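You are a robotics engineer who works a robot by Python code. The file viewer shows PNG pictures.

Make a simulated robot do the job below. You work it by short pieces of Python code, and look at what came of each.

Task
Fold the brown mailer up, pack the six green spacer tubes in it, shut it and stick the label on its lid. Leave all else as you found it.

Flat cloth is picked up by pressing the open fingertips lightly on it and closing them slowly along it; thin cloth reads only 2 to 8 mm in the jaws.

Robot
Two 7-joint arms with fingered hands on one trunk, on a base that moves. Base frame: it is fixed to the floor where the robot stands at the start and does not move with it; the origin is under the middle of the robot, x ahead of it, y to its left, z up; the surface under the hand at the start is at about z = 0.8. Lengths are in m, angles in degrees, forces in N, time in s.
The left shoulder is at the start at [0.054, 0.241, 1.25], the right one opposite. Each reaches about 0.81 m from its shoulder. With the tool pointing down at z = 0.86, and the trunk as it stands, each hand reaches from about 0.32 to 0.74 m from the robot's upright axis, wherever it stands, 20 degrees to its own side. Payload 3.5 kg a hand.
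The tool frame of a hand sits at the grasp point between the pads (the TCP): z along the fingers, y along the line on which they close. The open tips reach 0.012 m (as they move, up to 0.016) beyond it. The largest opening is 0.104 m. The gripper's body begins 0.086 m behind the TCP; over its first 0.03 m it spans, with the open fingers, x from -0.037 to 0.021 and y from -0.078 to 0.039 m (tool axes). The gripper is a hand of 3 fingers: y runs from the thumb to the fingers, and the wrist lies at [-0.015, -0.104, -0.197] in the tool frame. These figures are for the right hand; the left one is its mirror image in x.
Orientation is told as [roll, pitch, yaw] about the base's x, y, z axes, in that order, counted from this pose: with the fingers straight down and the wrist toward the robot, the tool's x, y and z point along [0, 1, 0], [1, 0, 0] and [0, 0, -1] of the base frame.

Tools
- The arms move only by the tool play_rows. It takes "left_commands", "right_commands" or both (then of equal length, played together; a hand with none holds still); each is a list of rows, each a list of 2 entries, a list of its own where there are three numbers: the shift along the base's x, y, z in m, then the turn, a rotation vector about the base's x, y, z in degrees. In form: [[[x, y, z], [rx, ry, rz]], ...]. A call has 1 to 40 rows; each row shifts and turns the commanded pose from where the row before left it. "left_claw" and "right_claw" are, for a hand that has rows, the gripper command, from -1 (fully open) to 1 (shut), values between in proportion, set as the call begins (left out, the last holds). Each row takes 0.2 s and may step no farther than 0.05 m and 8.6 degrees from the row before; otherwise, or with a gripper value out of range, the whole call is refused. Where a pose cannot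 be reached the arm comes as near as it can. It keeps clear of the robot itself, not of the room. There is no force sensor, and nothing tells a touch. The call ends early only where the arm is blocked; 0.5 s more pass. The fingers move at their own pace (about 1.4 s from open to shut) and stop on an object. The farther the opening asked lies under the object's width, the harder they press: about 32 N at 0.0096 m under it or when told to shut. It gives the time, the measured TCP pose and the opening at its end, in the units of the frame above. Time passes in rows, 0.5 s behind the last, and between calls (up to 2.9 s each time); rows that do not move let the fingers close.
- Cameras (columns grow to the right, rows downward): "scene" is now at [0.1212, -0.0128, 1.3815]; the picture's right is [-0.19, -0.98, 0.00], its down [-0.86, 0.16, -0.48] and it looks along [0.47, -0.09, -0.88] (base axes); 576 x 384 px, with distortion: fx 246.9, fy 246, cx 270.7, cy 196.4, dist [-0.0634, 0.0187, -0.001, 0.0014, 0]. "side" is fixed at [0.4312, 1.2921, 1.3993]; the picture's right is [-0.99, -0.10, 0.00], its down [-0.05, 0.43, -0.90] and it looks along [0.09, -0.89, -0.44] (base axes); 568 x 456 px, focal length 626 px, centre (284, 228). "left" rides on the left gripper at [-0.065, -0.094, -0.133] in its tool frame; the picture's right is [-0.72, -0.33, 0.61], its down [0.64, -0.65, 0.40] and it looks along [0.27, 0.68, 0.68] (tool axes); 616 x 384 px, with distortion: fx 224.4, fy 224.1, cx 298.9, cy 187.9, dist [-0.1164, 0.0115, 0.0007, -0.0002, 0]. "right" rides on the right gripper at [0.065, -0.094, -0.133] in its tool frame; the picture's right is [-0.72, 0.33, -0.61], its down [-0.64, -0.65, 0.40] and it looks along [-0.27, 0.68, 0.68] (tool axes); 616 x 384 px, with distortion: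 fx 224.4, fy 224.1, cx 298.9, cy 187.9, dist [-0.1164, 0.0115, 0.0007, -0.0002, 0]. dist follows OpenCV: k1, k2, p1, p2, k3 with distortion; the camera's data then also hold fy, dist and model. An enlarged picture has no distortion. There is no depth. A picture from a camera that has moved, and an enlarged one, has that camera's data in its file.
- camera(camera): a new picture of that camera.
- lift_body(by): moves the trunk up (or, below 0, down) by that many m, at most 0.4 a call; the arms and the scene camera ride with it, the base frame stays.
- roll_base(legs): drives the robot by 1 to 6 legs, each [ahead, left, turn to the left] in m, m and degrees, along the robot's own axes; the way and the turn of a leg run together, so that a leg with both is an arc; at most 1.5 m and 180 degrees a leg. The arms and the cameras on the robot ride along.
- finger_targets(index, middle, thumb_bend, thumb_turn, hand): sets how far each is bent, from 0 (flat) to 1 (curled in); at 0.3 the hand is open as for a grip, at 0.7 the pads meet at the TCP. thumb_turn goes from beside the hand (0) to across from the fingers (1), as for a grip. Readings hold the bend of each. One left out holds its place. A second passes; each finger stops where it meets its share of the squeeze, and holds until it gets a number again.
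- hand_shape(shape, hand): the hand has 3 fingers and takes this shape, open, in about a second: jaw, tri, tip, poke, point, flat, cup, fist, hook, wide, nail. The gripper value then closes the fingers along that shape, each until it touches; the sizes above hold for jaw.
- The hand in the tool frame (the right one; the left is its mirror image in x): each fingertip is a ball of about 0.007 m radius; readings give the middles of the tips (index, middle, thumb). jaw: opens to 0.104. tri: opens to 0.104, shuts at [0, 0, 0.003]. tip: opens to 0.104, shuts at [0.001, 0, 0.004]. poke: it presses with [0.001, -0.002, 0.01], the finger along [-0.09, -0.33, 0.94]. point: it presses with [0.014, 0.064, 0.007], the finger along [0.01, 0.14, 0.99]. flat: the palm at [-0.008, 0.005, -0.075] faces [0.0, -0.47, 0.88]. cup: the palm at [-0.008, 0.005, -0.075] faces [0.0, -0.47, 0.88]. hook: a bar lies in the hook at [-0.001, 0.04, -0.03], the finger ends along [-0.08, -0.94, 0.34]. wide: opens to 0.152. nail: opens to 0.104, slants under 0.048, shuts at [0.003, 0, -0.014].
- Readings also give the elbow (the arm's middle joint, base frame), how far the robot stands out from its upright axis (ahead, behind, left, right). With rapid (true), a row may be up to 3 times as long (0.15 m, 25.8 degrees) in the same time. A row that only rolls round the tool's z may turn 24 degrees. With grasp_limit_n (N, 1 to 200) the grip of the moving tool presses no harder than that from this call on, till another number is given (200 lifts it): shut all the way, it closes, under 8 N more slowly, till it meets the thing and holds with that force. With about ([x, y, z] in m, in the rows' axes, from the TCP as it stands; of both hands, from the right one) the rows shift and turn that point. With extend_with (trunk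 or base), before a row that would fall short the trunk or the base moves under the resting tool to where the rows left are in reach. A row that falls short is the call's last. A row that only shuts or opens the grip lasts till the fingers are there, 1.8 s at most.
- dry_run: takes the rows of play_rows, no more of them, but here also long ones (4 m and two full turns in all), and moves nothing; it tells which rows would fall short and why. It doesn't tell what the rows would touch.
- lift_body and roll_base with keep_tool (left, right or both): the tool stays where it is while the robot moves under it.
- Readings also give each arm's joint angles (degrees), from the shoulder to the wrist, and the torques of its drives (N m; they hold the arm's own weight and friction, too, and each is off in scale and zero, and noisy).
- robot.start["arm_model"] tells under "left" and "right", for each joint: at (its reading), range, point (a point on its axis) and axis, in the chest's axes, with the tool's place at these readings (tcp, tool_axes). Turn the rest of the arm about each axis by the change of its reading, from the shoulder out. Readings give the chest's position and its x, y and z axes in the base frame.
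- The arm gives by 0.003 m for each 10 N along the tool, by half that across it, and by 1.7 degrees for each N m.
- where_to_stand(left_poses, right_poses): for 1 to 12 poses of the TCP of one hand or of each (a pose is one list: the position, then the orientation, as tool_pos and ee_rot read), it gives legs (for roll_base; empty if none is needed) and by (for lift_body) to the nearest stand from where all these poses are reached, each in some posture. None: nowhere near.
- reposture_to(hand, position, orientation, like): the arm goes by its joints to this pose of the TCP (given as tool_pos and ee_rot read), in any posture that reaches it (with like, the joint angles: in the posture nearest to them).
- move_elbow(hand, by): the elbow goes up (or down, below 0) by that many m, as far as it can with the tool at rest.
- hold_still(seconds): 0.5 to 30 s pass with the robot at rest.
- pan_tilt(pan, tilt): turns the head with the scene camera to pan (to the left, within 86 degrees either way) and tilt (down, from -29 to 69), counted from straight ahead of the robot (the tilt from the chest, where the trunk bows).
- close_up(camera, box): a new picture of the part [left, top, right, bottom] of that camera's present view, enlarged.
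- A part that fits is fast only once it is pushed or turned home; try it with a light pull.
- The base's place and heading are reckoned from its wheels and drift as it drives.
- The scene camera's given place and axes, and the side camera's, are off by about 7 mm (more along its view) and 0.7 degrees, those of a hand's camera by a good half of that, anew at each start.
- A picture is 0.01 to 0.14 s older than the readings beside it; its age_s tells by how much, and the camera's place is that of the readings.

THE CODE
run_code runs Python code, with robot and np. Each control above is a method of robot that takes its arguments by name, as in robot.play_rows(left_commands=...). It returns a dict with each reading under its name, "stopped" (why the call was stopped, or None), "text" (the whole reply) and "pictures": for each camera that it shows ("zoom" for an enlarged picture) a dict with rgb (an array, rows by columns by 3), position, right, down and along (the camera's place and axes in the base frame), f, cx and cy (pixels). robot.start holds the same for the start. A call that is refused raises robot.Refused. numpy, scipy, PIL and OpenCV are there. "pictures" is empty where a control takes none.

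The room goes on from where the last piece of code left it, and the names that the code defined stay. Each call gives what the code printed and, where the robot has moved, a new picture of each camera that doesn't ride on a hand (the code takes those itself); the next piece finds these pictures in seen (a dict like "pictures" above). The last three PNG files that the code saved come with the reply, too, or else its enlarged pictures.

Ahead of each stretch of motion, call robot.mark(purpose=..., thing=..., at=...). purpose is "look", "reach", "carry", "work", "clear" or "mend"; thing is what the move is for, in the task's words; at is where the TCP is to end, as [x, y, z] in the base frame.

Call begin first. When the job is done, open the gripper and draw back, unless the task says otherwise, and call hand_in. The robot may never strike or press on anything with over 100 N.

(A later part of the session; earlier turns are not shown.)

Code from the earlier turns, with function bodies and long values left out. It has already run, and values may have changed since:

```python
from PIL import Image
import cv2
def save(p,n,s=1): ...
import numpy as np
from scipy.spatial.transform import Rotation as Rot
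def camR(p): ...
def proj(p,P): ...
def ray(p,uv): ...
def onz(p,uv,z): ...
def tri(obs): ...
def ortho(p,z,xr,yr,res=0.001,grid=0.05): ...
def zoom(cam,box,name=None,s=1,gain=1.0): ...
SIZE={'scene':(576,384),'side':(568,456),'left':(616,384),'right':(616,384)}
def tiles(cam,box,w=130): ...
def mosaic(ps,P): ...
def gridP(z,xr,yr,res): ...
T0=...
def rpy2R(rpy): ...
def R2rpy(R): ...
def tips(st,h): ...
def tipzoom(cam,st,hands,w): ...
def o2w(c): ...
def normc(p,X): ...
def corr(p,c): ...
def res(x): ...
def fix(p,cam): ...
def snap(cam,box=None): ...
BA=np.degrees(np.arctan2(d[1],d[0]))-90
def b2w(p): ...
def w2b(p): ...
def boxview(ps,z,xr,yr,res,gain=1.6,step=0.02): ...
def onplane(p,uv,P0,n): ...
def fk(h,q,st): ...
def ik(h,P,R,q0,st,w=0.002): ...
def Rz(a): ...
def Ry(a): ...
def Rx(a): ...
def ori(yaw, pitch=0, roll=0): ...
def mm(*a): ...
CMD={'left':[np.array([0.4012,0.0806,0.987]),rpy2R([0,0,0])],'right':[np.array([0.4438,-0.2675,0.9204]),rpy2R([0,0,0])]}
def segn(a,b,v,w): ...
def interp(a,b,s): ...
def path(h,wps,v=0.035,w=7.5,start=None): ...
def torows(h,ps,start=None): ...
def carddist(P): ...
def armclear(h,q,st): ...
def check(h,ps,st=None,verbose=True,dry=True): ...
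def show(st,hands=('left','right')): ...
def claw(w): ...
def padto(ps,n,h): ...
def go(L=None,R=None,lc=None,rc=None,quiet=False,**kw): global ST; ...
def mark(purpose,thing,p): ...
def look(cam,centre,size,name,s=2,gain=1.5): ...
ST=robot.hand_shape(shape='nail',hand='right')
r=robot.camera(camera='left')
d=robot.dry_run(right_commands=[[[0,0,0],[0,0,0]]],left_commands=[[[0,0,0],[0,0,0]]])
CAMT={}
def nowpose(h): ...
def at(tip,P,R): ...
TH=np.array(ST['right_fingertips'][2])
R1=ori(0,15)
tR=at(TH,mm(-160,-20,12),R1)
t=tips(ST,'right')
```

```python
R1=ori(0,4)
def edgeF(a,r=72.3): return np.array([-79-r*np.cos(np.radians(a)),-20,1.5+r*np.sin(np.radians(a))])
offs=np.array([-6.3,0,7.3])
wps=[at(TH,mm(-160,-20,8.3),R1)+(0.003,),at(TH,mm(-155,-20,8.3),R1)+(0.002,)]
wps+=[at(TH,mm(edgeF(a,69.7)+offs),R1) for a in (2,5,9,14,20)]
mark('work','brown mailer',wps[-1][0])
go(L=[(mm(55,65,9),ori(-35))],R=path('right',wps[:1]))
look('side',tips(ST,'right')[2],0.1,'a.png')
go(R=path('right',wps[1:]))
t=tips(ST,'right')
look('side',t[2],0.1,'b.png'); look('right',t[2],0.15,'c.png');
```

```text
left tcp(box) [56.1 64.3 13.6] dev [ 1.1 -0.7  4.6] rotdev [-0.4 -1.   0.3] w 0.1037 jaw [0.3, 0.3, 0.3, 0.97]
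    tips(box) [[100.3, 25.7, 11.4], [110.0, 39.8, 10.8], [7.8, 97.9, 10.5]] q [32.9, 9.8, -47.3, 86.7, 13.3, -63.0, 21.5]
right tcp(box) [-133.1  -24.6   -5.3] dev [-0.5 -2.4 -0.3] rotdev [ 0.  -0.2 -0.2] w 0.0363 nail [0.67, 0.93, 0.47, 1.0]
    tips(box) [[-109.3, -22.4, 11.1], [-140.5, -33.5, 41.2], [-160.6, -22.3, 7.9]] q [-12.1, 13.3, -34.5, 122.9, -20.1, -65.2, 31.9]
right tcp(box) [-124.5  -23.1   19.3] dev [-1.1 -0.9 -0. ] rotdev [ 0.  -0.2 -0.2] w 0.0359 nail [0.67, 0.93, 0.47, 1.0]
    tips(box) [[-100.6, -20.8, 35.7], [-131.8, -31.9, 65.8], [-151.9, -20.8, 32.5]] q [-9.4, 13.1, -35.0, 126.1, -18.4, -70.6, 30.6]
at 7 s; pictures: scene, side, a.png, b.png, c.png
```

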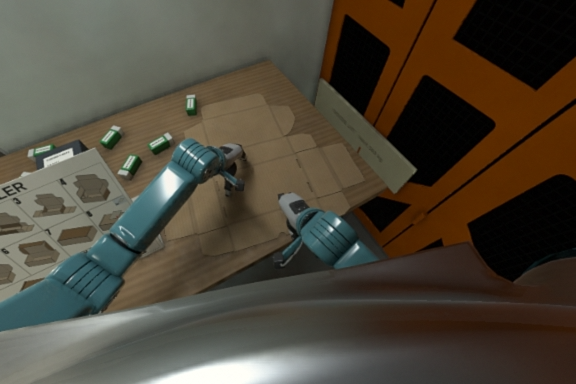

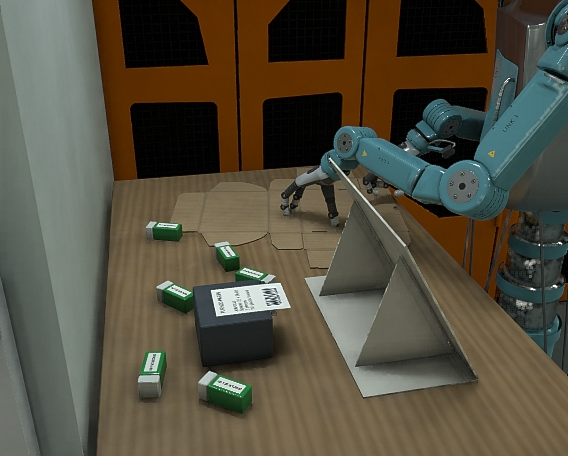

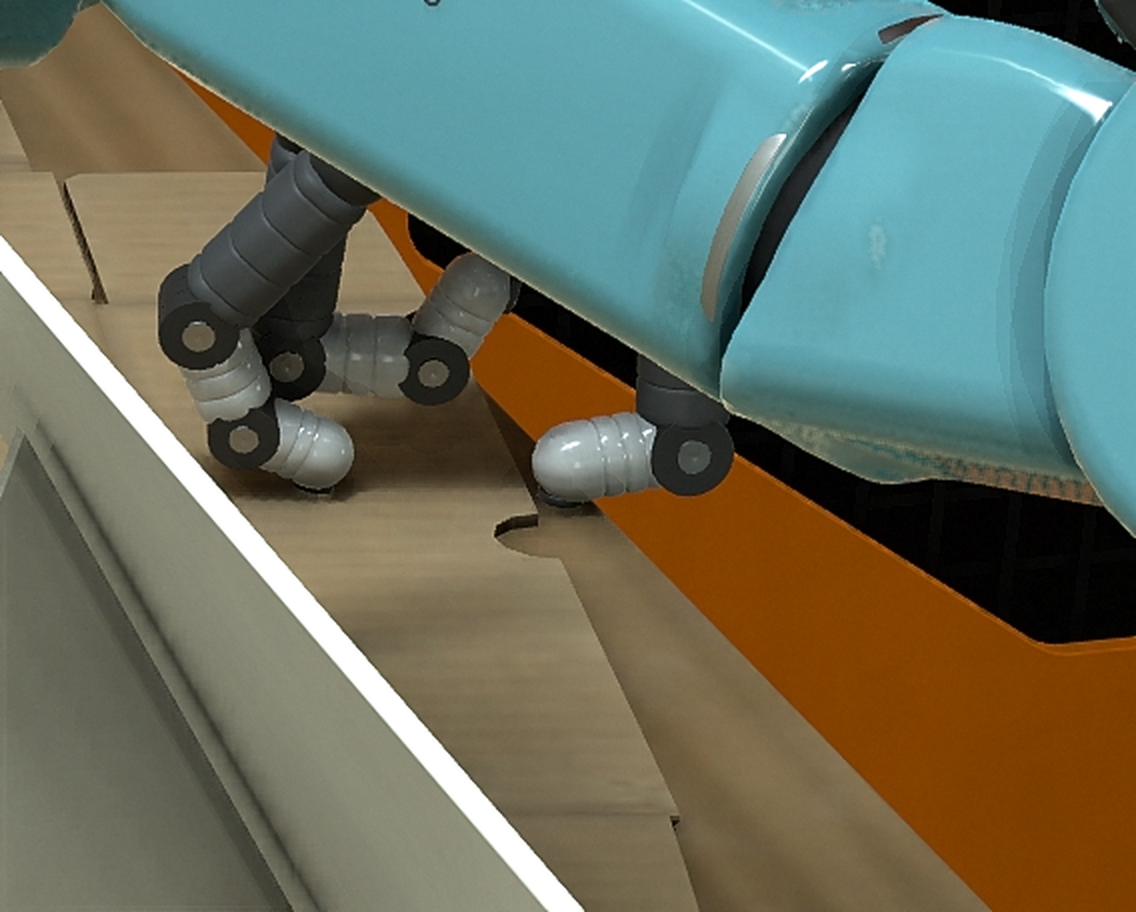

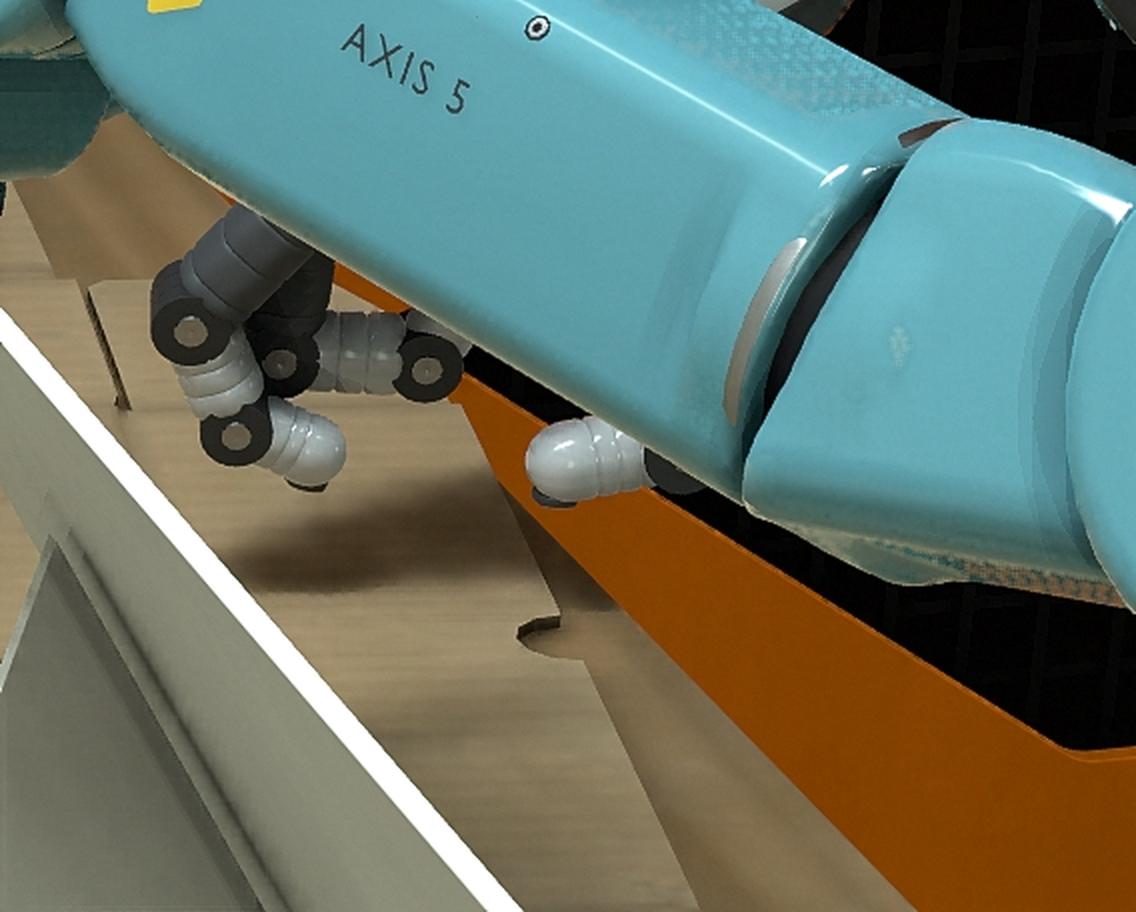

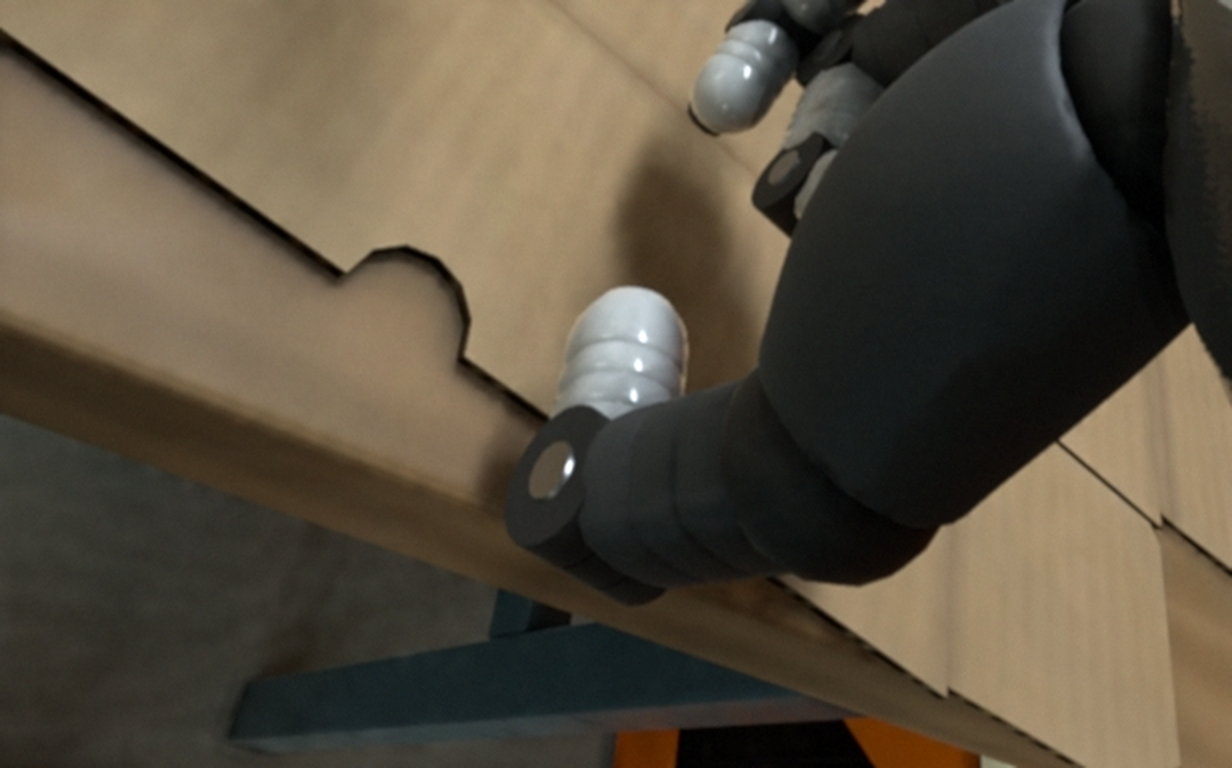

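```python
def shiftcheck(ref,new,pts,z=0.003):
    out=[]
    for u,v in pts:
        P=b2w(gridP(z,(u/1000-.025,u/1000+.025),(v/1000-.025,v/1000+.025),0.00025))
        A=mosaic(ref,P).mean(-1).astype(np.float32); B=mosaic(new,P).mean(-1).astype(np.float32)
        m=cv2.matchTemplate(B,A[40:-40,40:-40],cv2.TM_CCOEFF_NORMED); _,mx,_,loc=cv2.minMaxLoc(m)
        out.append(((u,v),(-(loc[1]-40)*.25,-(loc[0]-40)*.25),round(mx,2)))
    return out
ref=[fix(p,'side') for p in T0['side']]; new=[fix(p,'side') for p in tiles('side',[165,160,420,275])]
print(shiftcheck(ref,new,[(305,114),(140,185),(276,-178),(-141,0)]))
t=tips(ST,'right')
p=look('side',t[2],0.05,None); q=proj(p,t[2]); q0=proj(p,t[0])
M=np.array([[8,0,600-8*(q[0]+q0[0])/2],[0,8,300-8*q[1]]],float)
im=cv2.warpAffine(np.clip(p['rgb']*1.6,0,255).astype(np.uint8),M,(1200,600),flags=cv2.INTER_CUBIC)
sc=8*p['f']/np.dot(t[2]-p['position'],p['along'])/1000; print('px/mm',sc)
for qq in (q,q0): cv2.circle(im,tuple((M@np.r_[qq,1]).astype(int)),int(7*sc),(255,0,0),1)
Image.fromarray(im).save('a.png')
```

```text
[((305, 114), (1.0, 0.0), 0.99), ((140, 185), (1.0, -0.5), 1.0), ((276, -178), (1.5, -0.25), 0.99), ((-141, 0), (1.0, -2.75), 0.97)]
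px/mm 20.289939216594124
at 7 s; pictures: a.png
```

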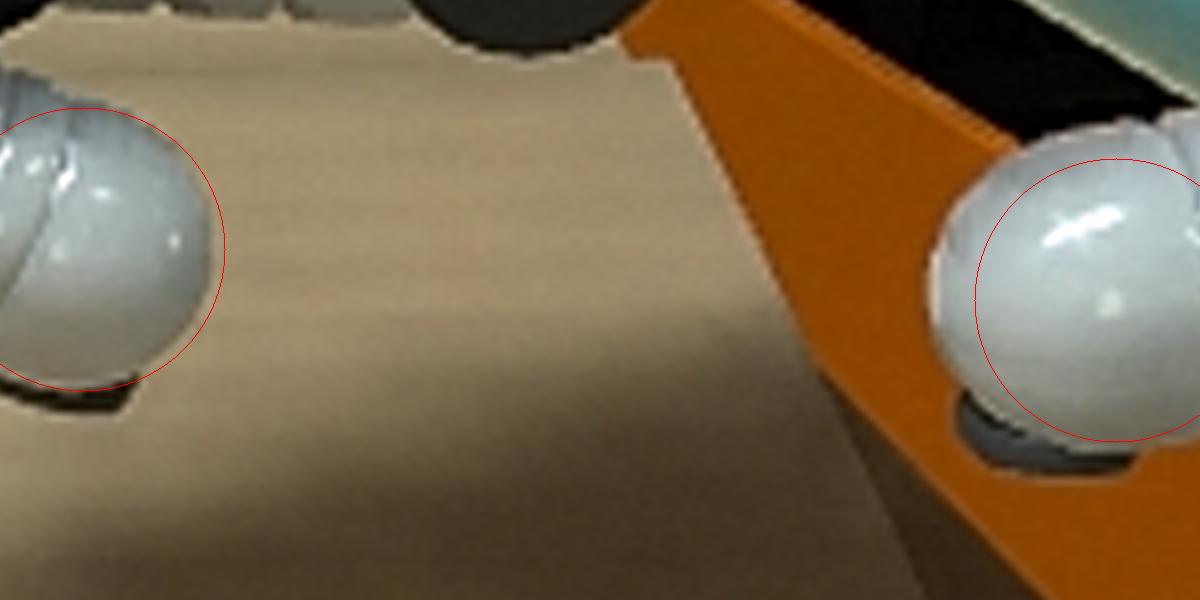

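```python
tL=(mm(55-11,65-33,9.5),ori(-35))
tR=at(TH,mm(-185,-135,14),ori(0,8))
mark('mend','brown mailer',tL[0])
go(L=path('left',[tL+(0.007,)]),R=path('right',[at(TH,mm(-180,-90,30),ori(0,8)),tR]))
TS=[fix(p,'scene') for p in tiles('scene',[150,85,380,280])]
Image.fromarray(boxview(TS,0.003,(-0.2,0.4),(-0.35,0.31),0.0005)).save('a.png')
look('right',tips(ST,'right')[2],0.25,'b.png');
```

```text
left tcp(box) [46.1 32.3 15. ] dev [2.1 0.3 5.5] rotdev [-0.2 -0.8  0.4] w 0.1037 jaw [0.3, 0.31, 0.3, 0.97]
    tips(box) [[90.3, -6.2, 12.5], [99.6, 8.1, 10.2], [-4.2, 65.9, 12.5]] q [33.2, 5.2, -48.9, 84.3, 9.7, -64.0, 23.7]
right tcp(box) [-158.2 -138.1    3.5] dev [-1.5 -0.9  0.9] rotdev [-0.  -0.  -0.1] w 0.0359 nail [0.67, 0.93, 0.47, 1.0]
    tips(box) [[-135.5, -135.8, 21.4], [-168.6, -146.9, 49.4], [-186.5, -135.8, 14.9]] q [-23.2, 33.2, -19.8, 129.9, -7.4, -50.8, 35.6]
at 9 s; pictures: scene, side, a.png, b.png
```

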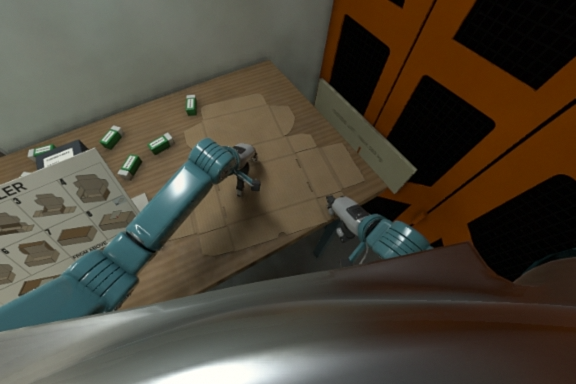

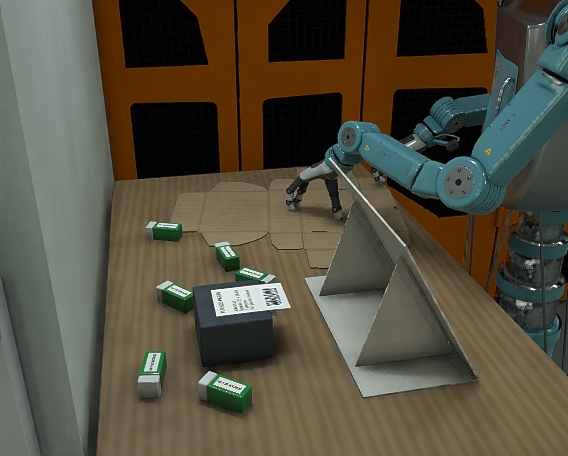

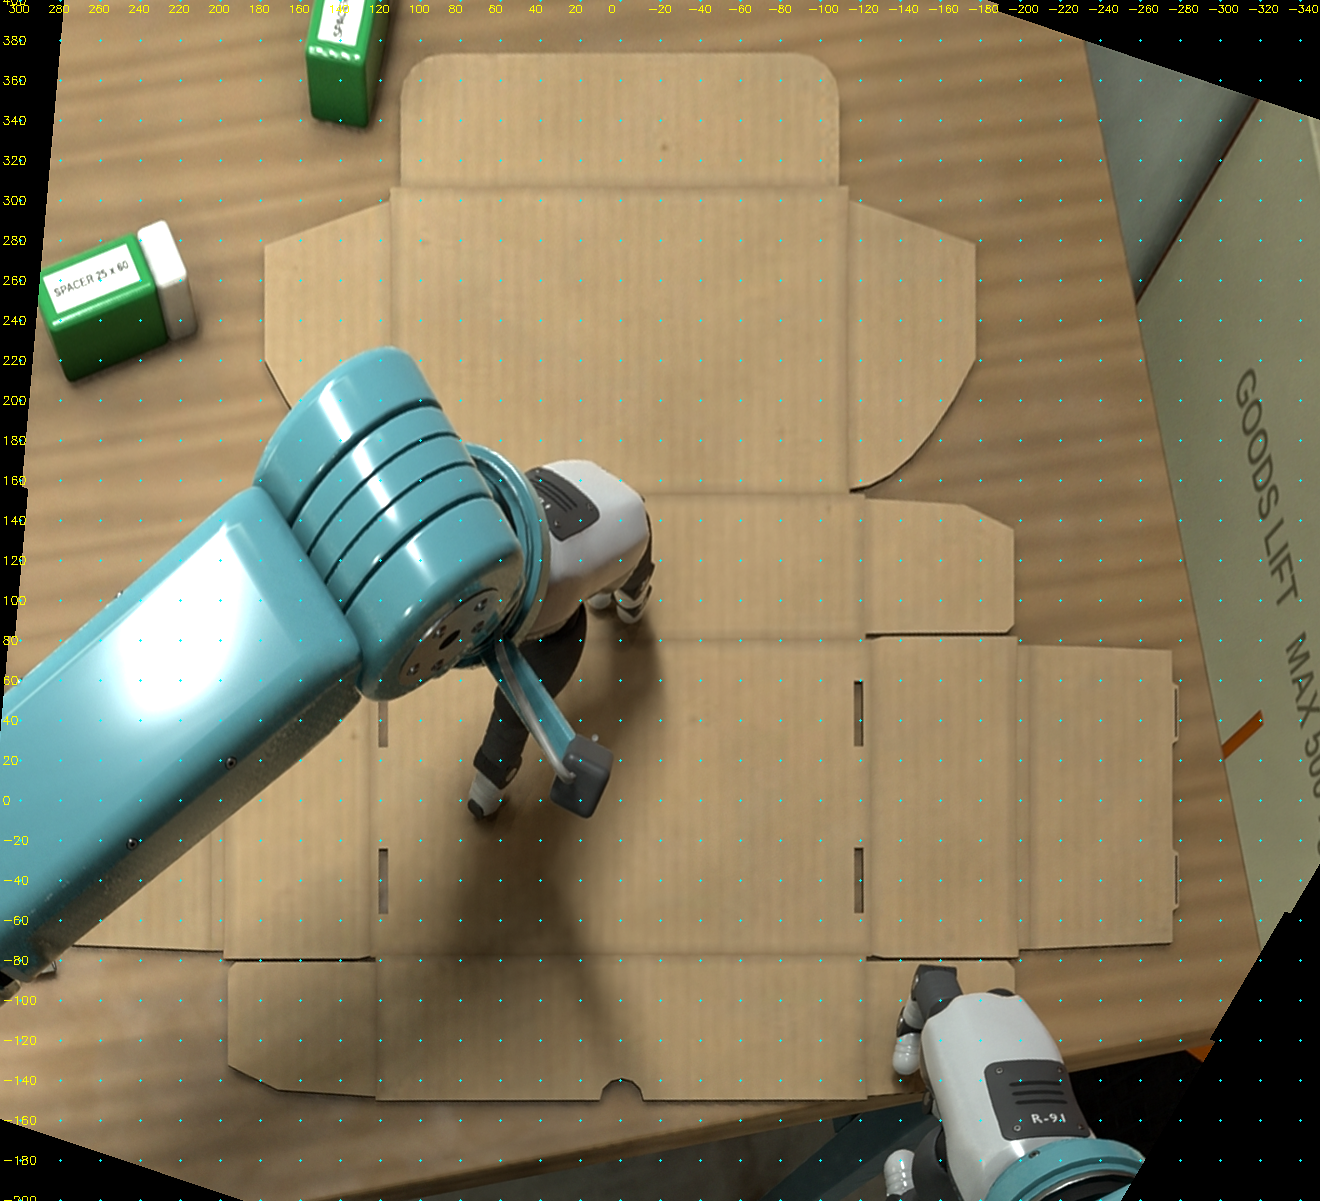

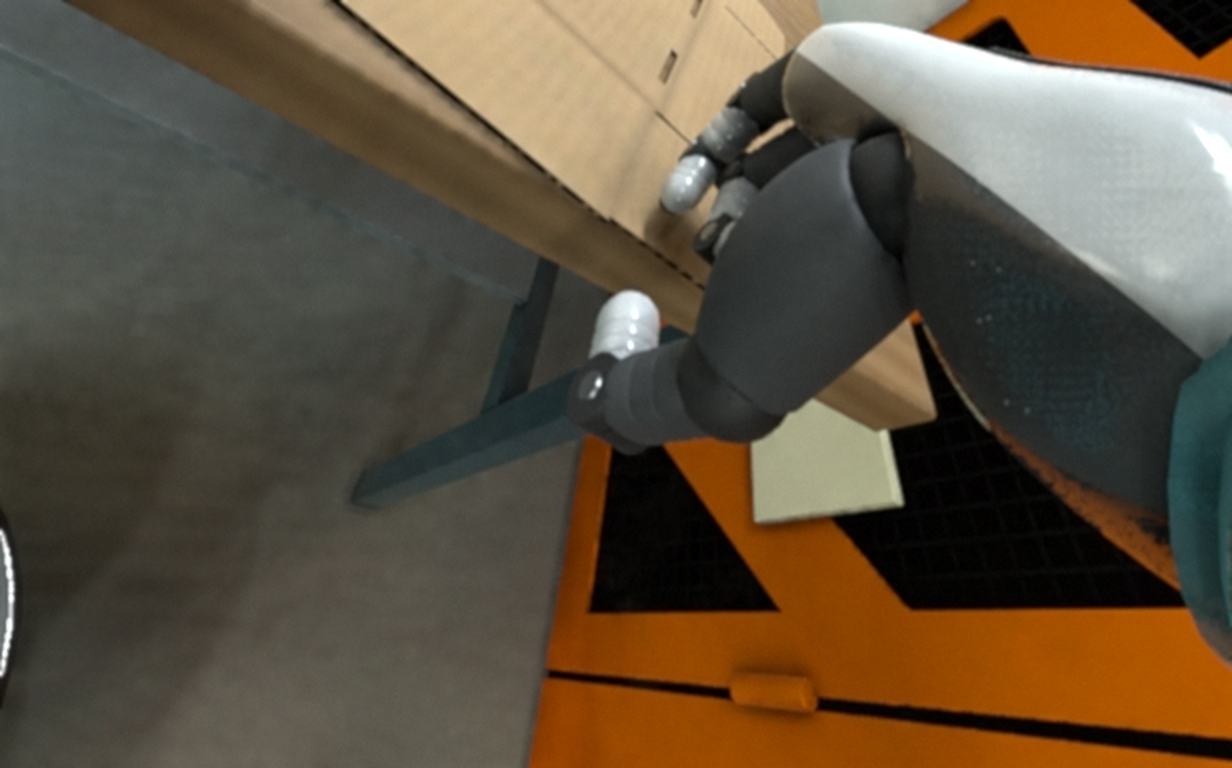

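```python
print(ST['left_fingertips'],ST['left_joint torques'])
t=tips(ST,'left')
look('side',(t[0]+t[2])/2+[0,0,0.02],0.1,'a.png',gain=1.8); look('left',t[0],0.08,'b.png',gain=2.5); look('left',t[2],0.06,'c.png',gain=2.5)
for h in('left','right'):
    p,R=nowpose(h); print(h,(w2b(p)-w2b(CMD[h][0]))*1000)
```

```text
[[-0.0066, 0.0582, 0.0033], [0.0104, 0.0577, 0.0056], [-0.0009, -0.0605, 0.0017]] [6.62, -3.8, 0.63, 2.18, 0.44, 0.24, 0.03]
left [0.4783 2.7045 4.6622]
right [-0.8842 -0.023   1.1024]
at 9 s; pictures: a.png, b.png, c.png
```

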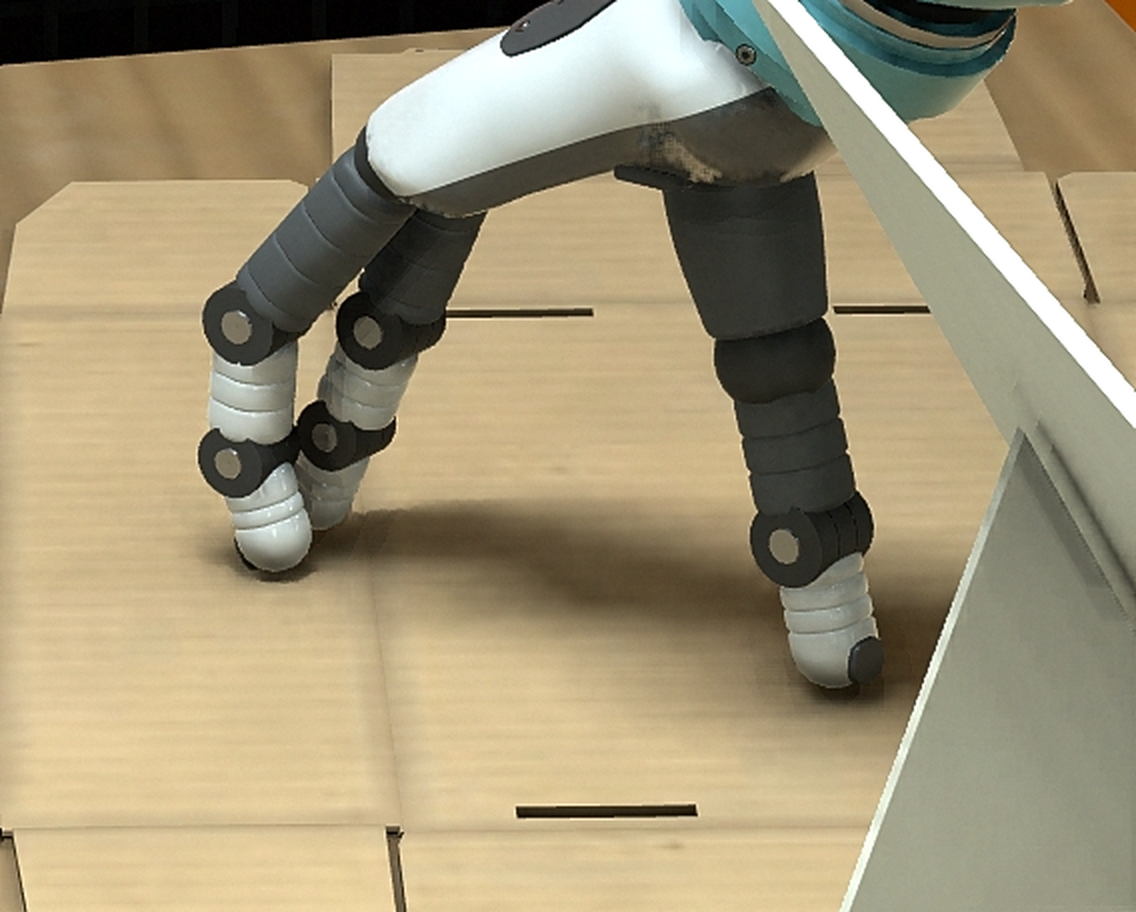

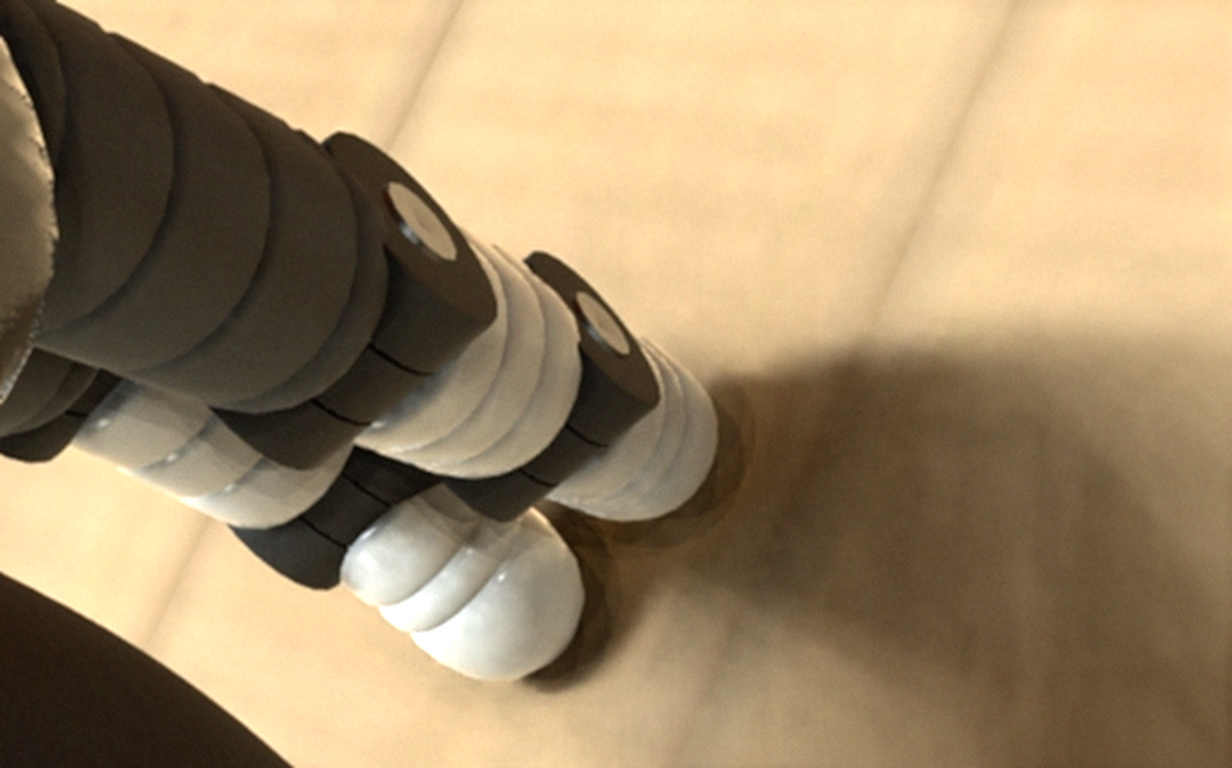

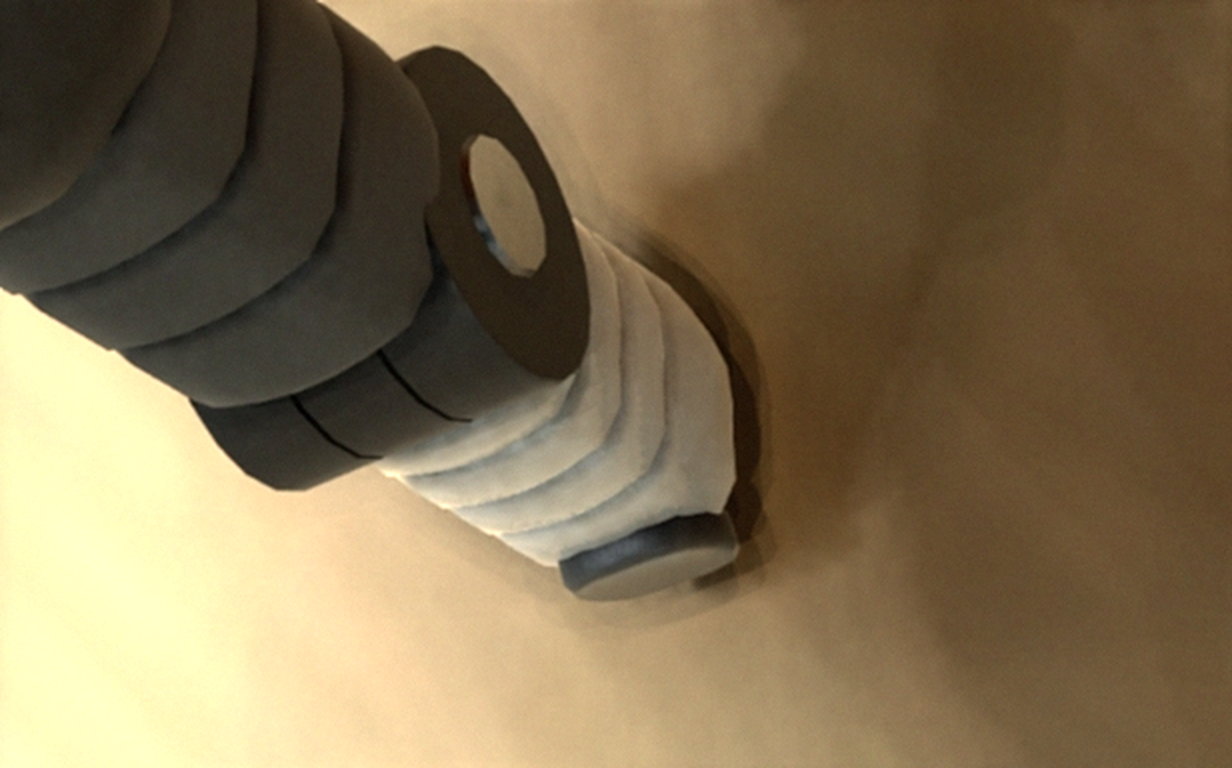

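```python
def jac(h,q,st):
    p,R,_=fk(h,q,st); J=np.zeros((6,7))
    for i in range(7):
        d=np.zeros(7); d[i]=0.01; p2,R2,_=fk(h,np.array(q)+d,st)
        J[:3,i]=(p2-p)/np.radians(.01); J[3:,i]=Rot.from_matrix(R2@R.T).as_rotvec()/np.radians(.01)
    return J
t0=np.array([8.13,-2.61,1.81,3.82,-0.03,0.82,0.04])
for q,t in (([33.1,9.8,-47.3,86.6,13.8,-63.4,21.2],[6.78,-1.43,1.2,2.86,0.09,0.37,0.03]),(ST['left_joint angles'],ST['left_joint torques'])):
    J=jac('left',q,ST); F,*_=np.linalg.lstsq(J[:3].T,-(np.array(t)-t0),rcond=None); print(Rz(BA).T@F,J[:3].T@F+(np.array(t)-t0))
    print(J[:3].round(2))
p=look('right',mm(-150,-122,2),0.07,'a.png')
p=look('scene',mm(-150,-122,2),0.07,'b.png')
for uv in [(0,0)]: pass
Image.fromarray(boxview([p],0.0,(-0.17,-0.12),(-0.2,-0.06),0.0001,step=0.005)).save('c.png')
```

```text
[ 1.1071 -1.529   1.9155] [ 0.0762  0.1251 -0.177   0.0329  0.0881  0.1179  0.051 ]
[[ 0.44  0.1   0.27  0.01 -0.15  0.12 -0.01]
 [ 0.    0.59  0.19 -0.24 -0.15 -0.15 -0.04]
 [ 0.45 -0.2   0.18  0.35 -0.02  0.1   0.01]]
[-1.3729  4.296   6.0884] [ 0.3316 -0.3958  0.0309 -0.4376  0.0365 -0.8233 -0.0936]
[[ 0.44  0.12  0.27  0.01 -0.15  0.12 -0.01]
 [ 0.    0.59  0.19 -0.23 -0.14 -0.16 -0.04]
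 [ 0.44 -0.23  0.16  0.35 -0.03  0.1   0.01]]
at 9 s; pictures: a.png, b.png, c.png
```

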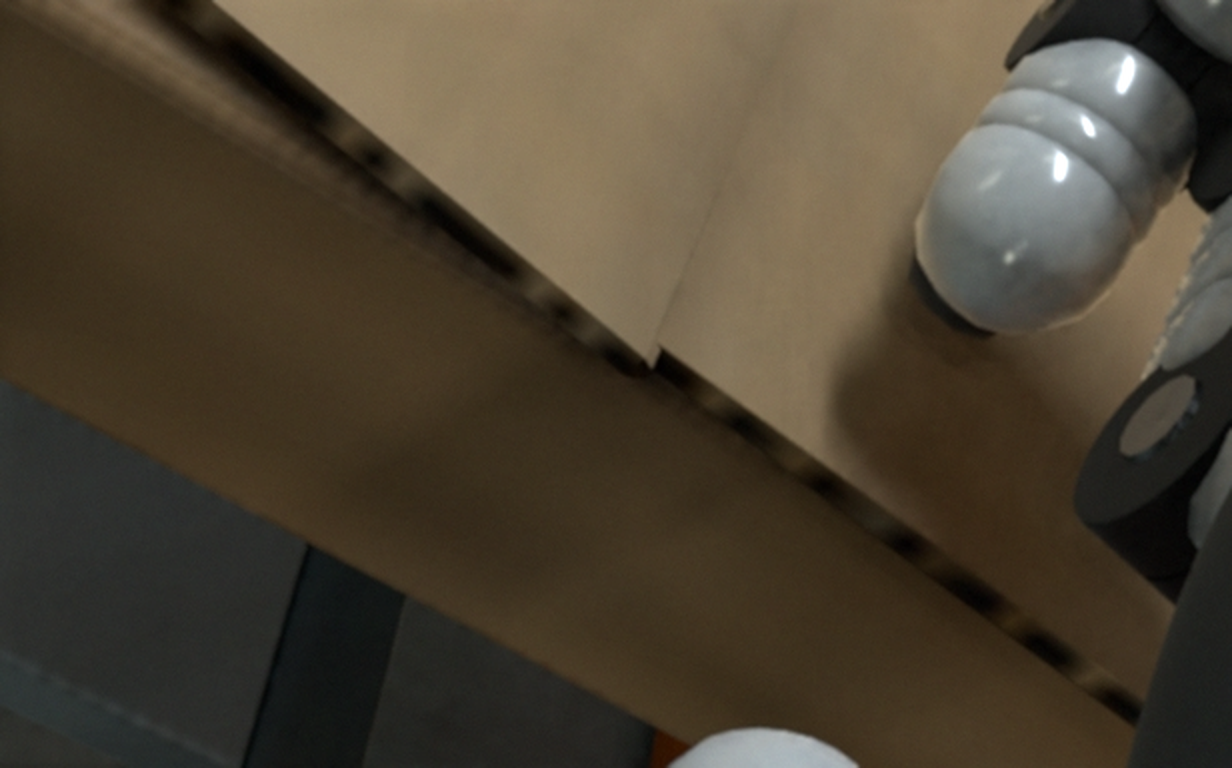

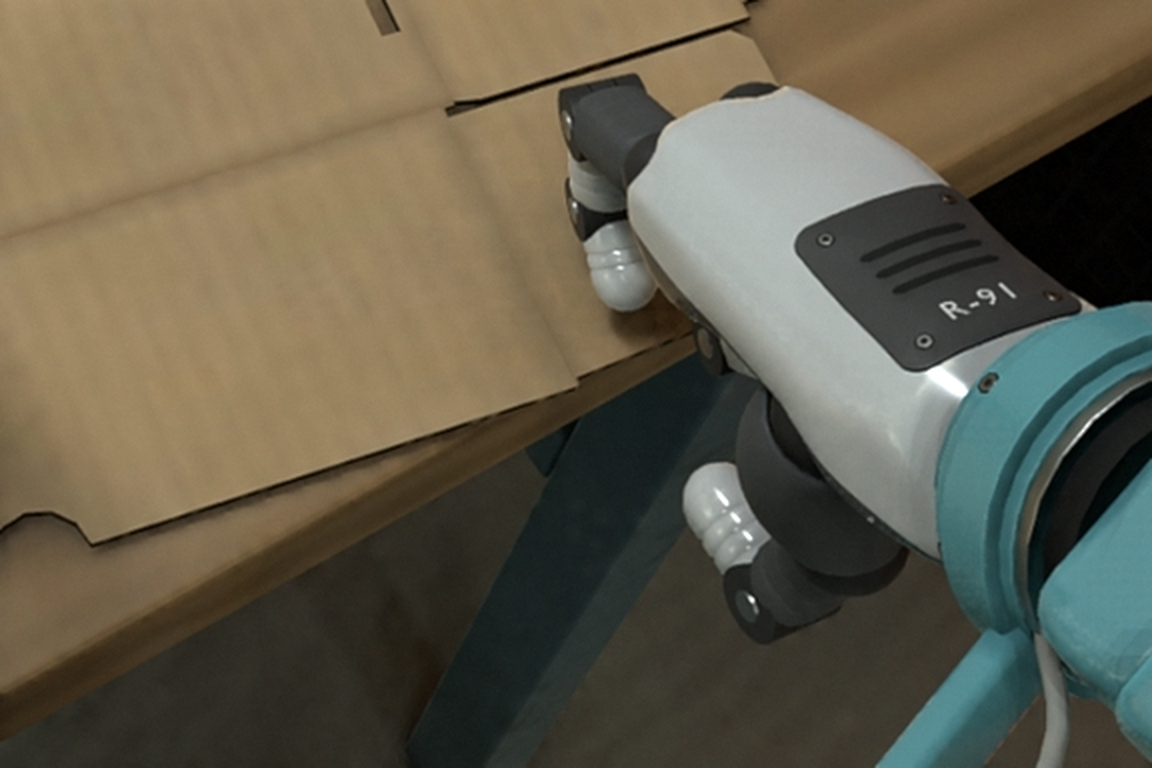

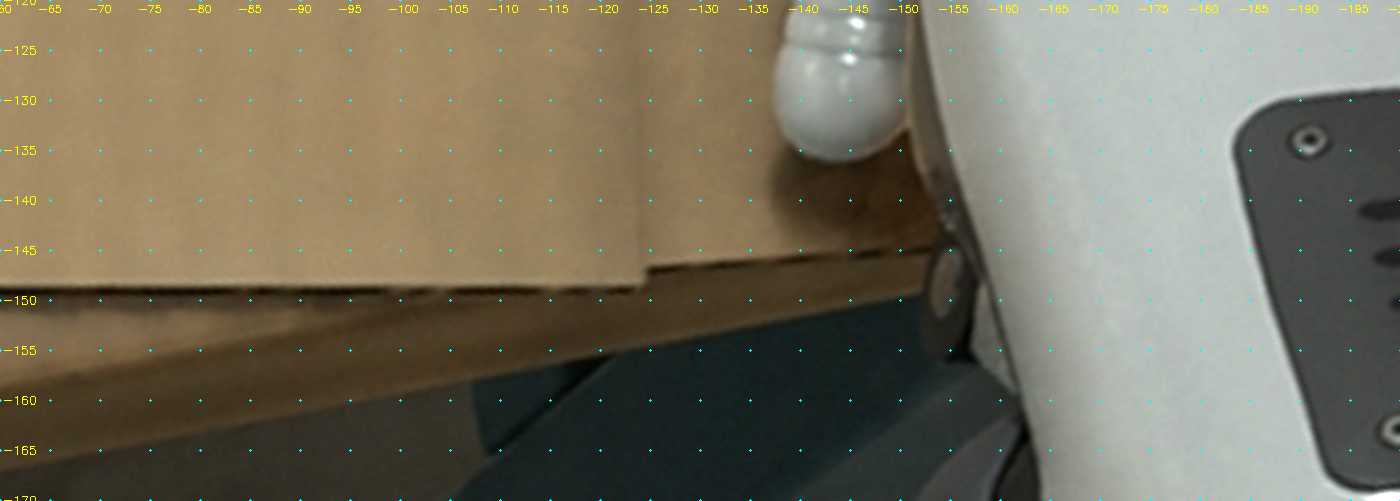

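```python
BC=b2w([0.0013,-0.0002,0])[:2]
R1=ori(0,4)
def ballF(a,r=72.3,g=35,v=-117):
    return np.array([-79-r*np.cos(np.radians(a))-8.2*np.cos(np.radians(g)),v,1.5+r*np.sin(np.radians(a))-1.5-8.2*np.sin(np.radians(g))])
mark('reach','brown mailer',at(TH,mm(-158,-117,-7),R1)[0])
ST=robot.finger_targets(index=0.95,hand='right'); show(ST,['right']); print(ST['right_fingertips'])
TH=np.array(ST['right_fingertips'][2])
go(L=[(CMD['left'][0]+[0,0,-0.003],CMD['left'][1])],R=path('right',[at(TH,mm(-168,-118,-4),R1)+(0.015,),at(TH,mm(-158.3,-117,-6),R1)+(0.004,)]))
t=tips(ST,'right')
look('right',t[2],0.09,'a.png'); look('scene',t[2],0.09,'b.png'); look('side',t[2],0.09,'c.png');
```

```text
right tcp(box) [-159.3 -137.4    3.6] dev [-1.3 -0.4  1. ] rotdev [-0.1 -0.  -0.1] w 0.0186 fingers [0.92, 0.93, 0.47, 1.0]
    tips(box) [[-174.8, -132.0, 45.6], [-169.7, -146.2, 49.5], [-187.6, -135.1, 15.0]] q [-23.2, 33.1, -19.9, 129.9, -7.5, -51.0, 35.6]
[[0.0053, -0.0095, -0.0438], [-0.0089, -0.0039, -0.0469], [0.0022, -0.0264, -0.0152]]
left tcp(box) [43.6 32.7 13.8] dev [0.9 0.5 7.3] rotdev [-0.5 -1.2  0.3] w 0.1032 jaw [0.3, 0.31, 0.29, 0.97]
    tips(box) [[87.8, -5.9, 11.8], [98.8, 7.8, 12.8], [-6.6, 66.3, 10.7]] q [33.1, 5.1, -49.0, 83.9, 9.4, -63.2, 23.8]
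right tcp(box) [-131.8 -120.9  -18.6] dev [-0.9 -1.7  0.7] rotdev [-0.3 -0.   0. ] w 0.0219 fingers [0.95, 0.93, 0.47, 1.0]
    tips(box) [[-147.4, -115.5, 28.9], [-138.9, -129.6, 28.0], [-159.2, -118.7, -5.3]] q [-13.3, 28.5, -24.5, 122.5, -4.6, -56.4, 32.4]
at 12 s; pictures: scene, side, a.png, b.png, c.png
```

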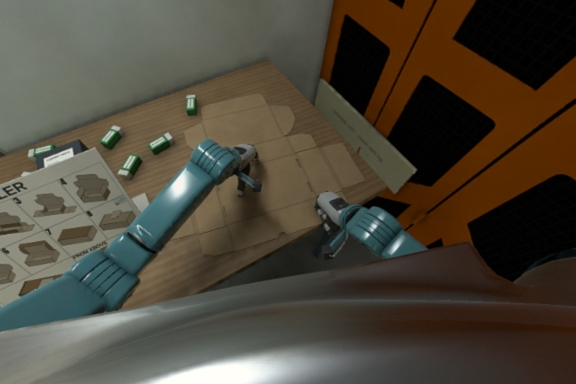

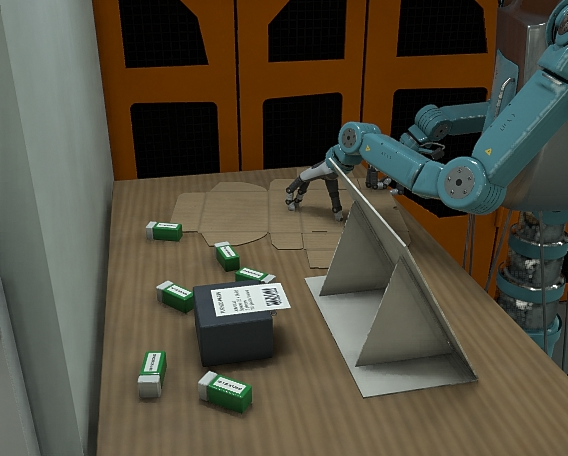

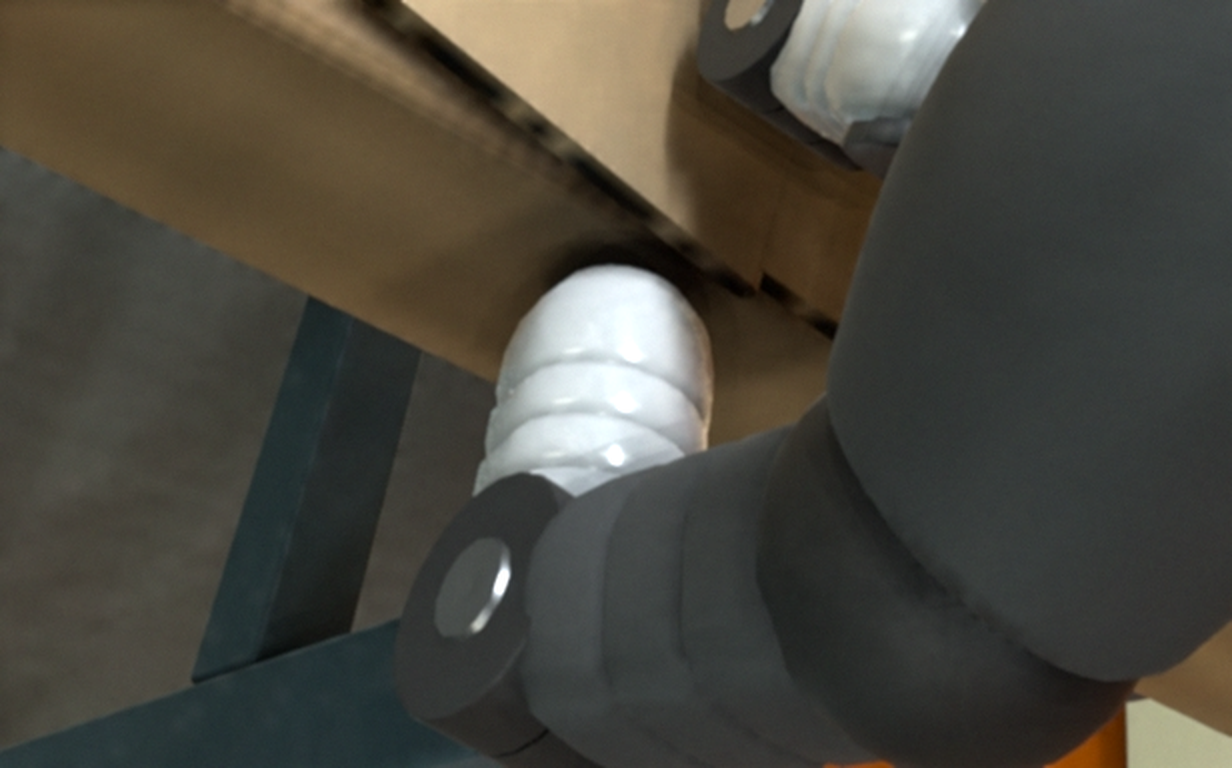

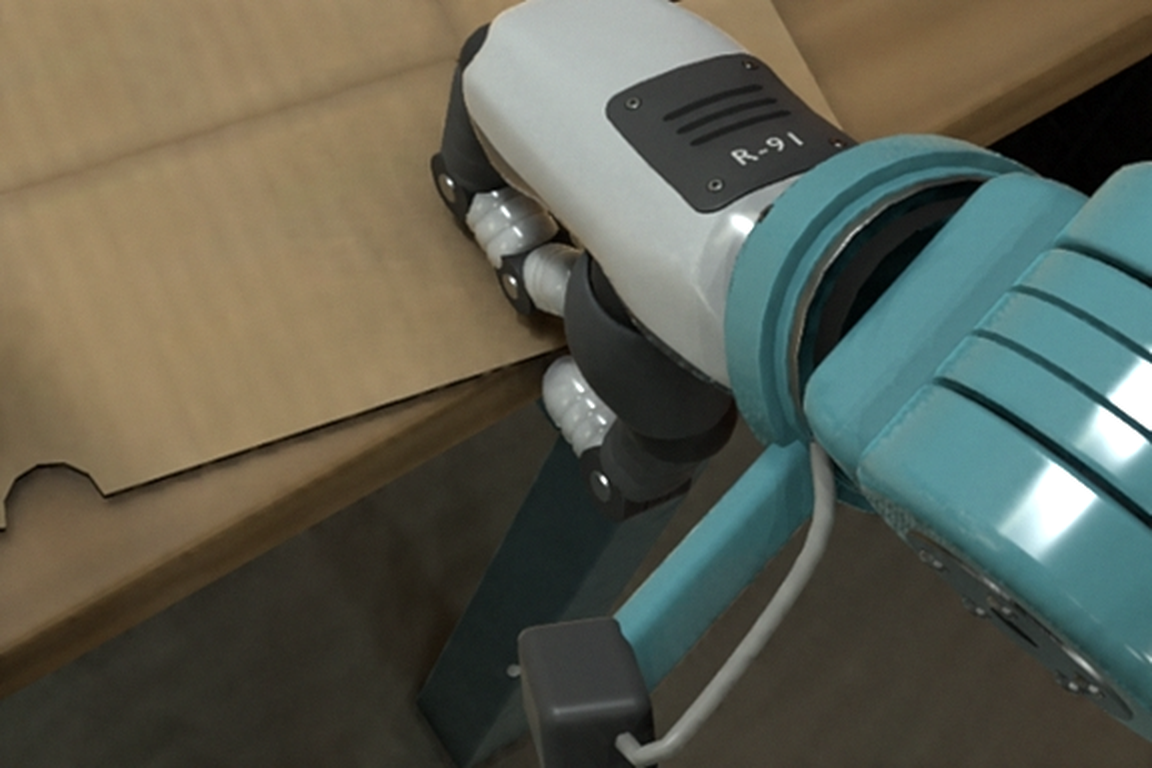

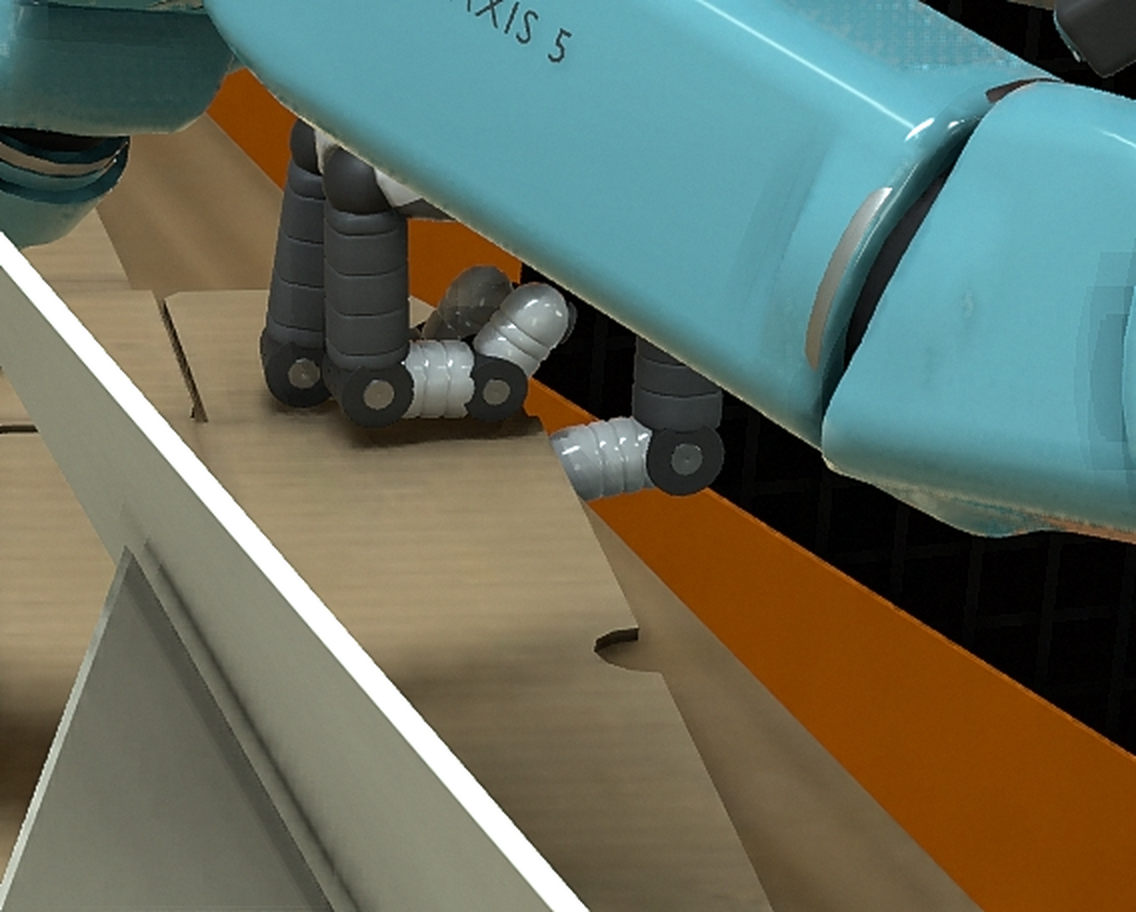

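```python
wps=[at(TH,mm(ballF(a,r)),R1) for a,r in ((1,71.8),(4,71.5),(8,71),(12,70),(17,69.5),(23,69.3),(29,69),(35,68.7))]
mark('work','brown mailer',wps[-1][0])
go(R=wps)
t=tips(ST,'right')
look('right',t[2],0.15,'a.png'); look('side',t[2],0.2,'c.png');
```

```text
right tcp(box) [-116.5 -120.3   19.9] dev [-1.9 -1.1 -1.5] rotdev [-0.3 -0.1  0.1] w 0.0237 fingers [0.95, 0.93, 0.44, 1.0]
    tips(box) [[-132.3, -114.9, 67.4], [-123.8, -129.0, 66.4], [-145.0, -119.6, 32.6]] q [-8.9, 29.6, -24.4, 128.2, -0.7, -65.2, 31.4]
at 17 s; pictures: scene, side, a.png, c.png
```

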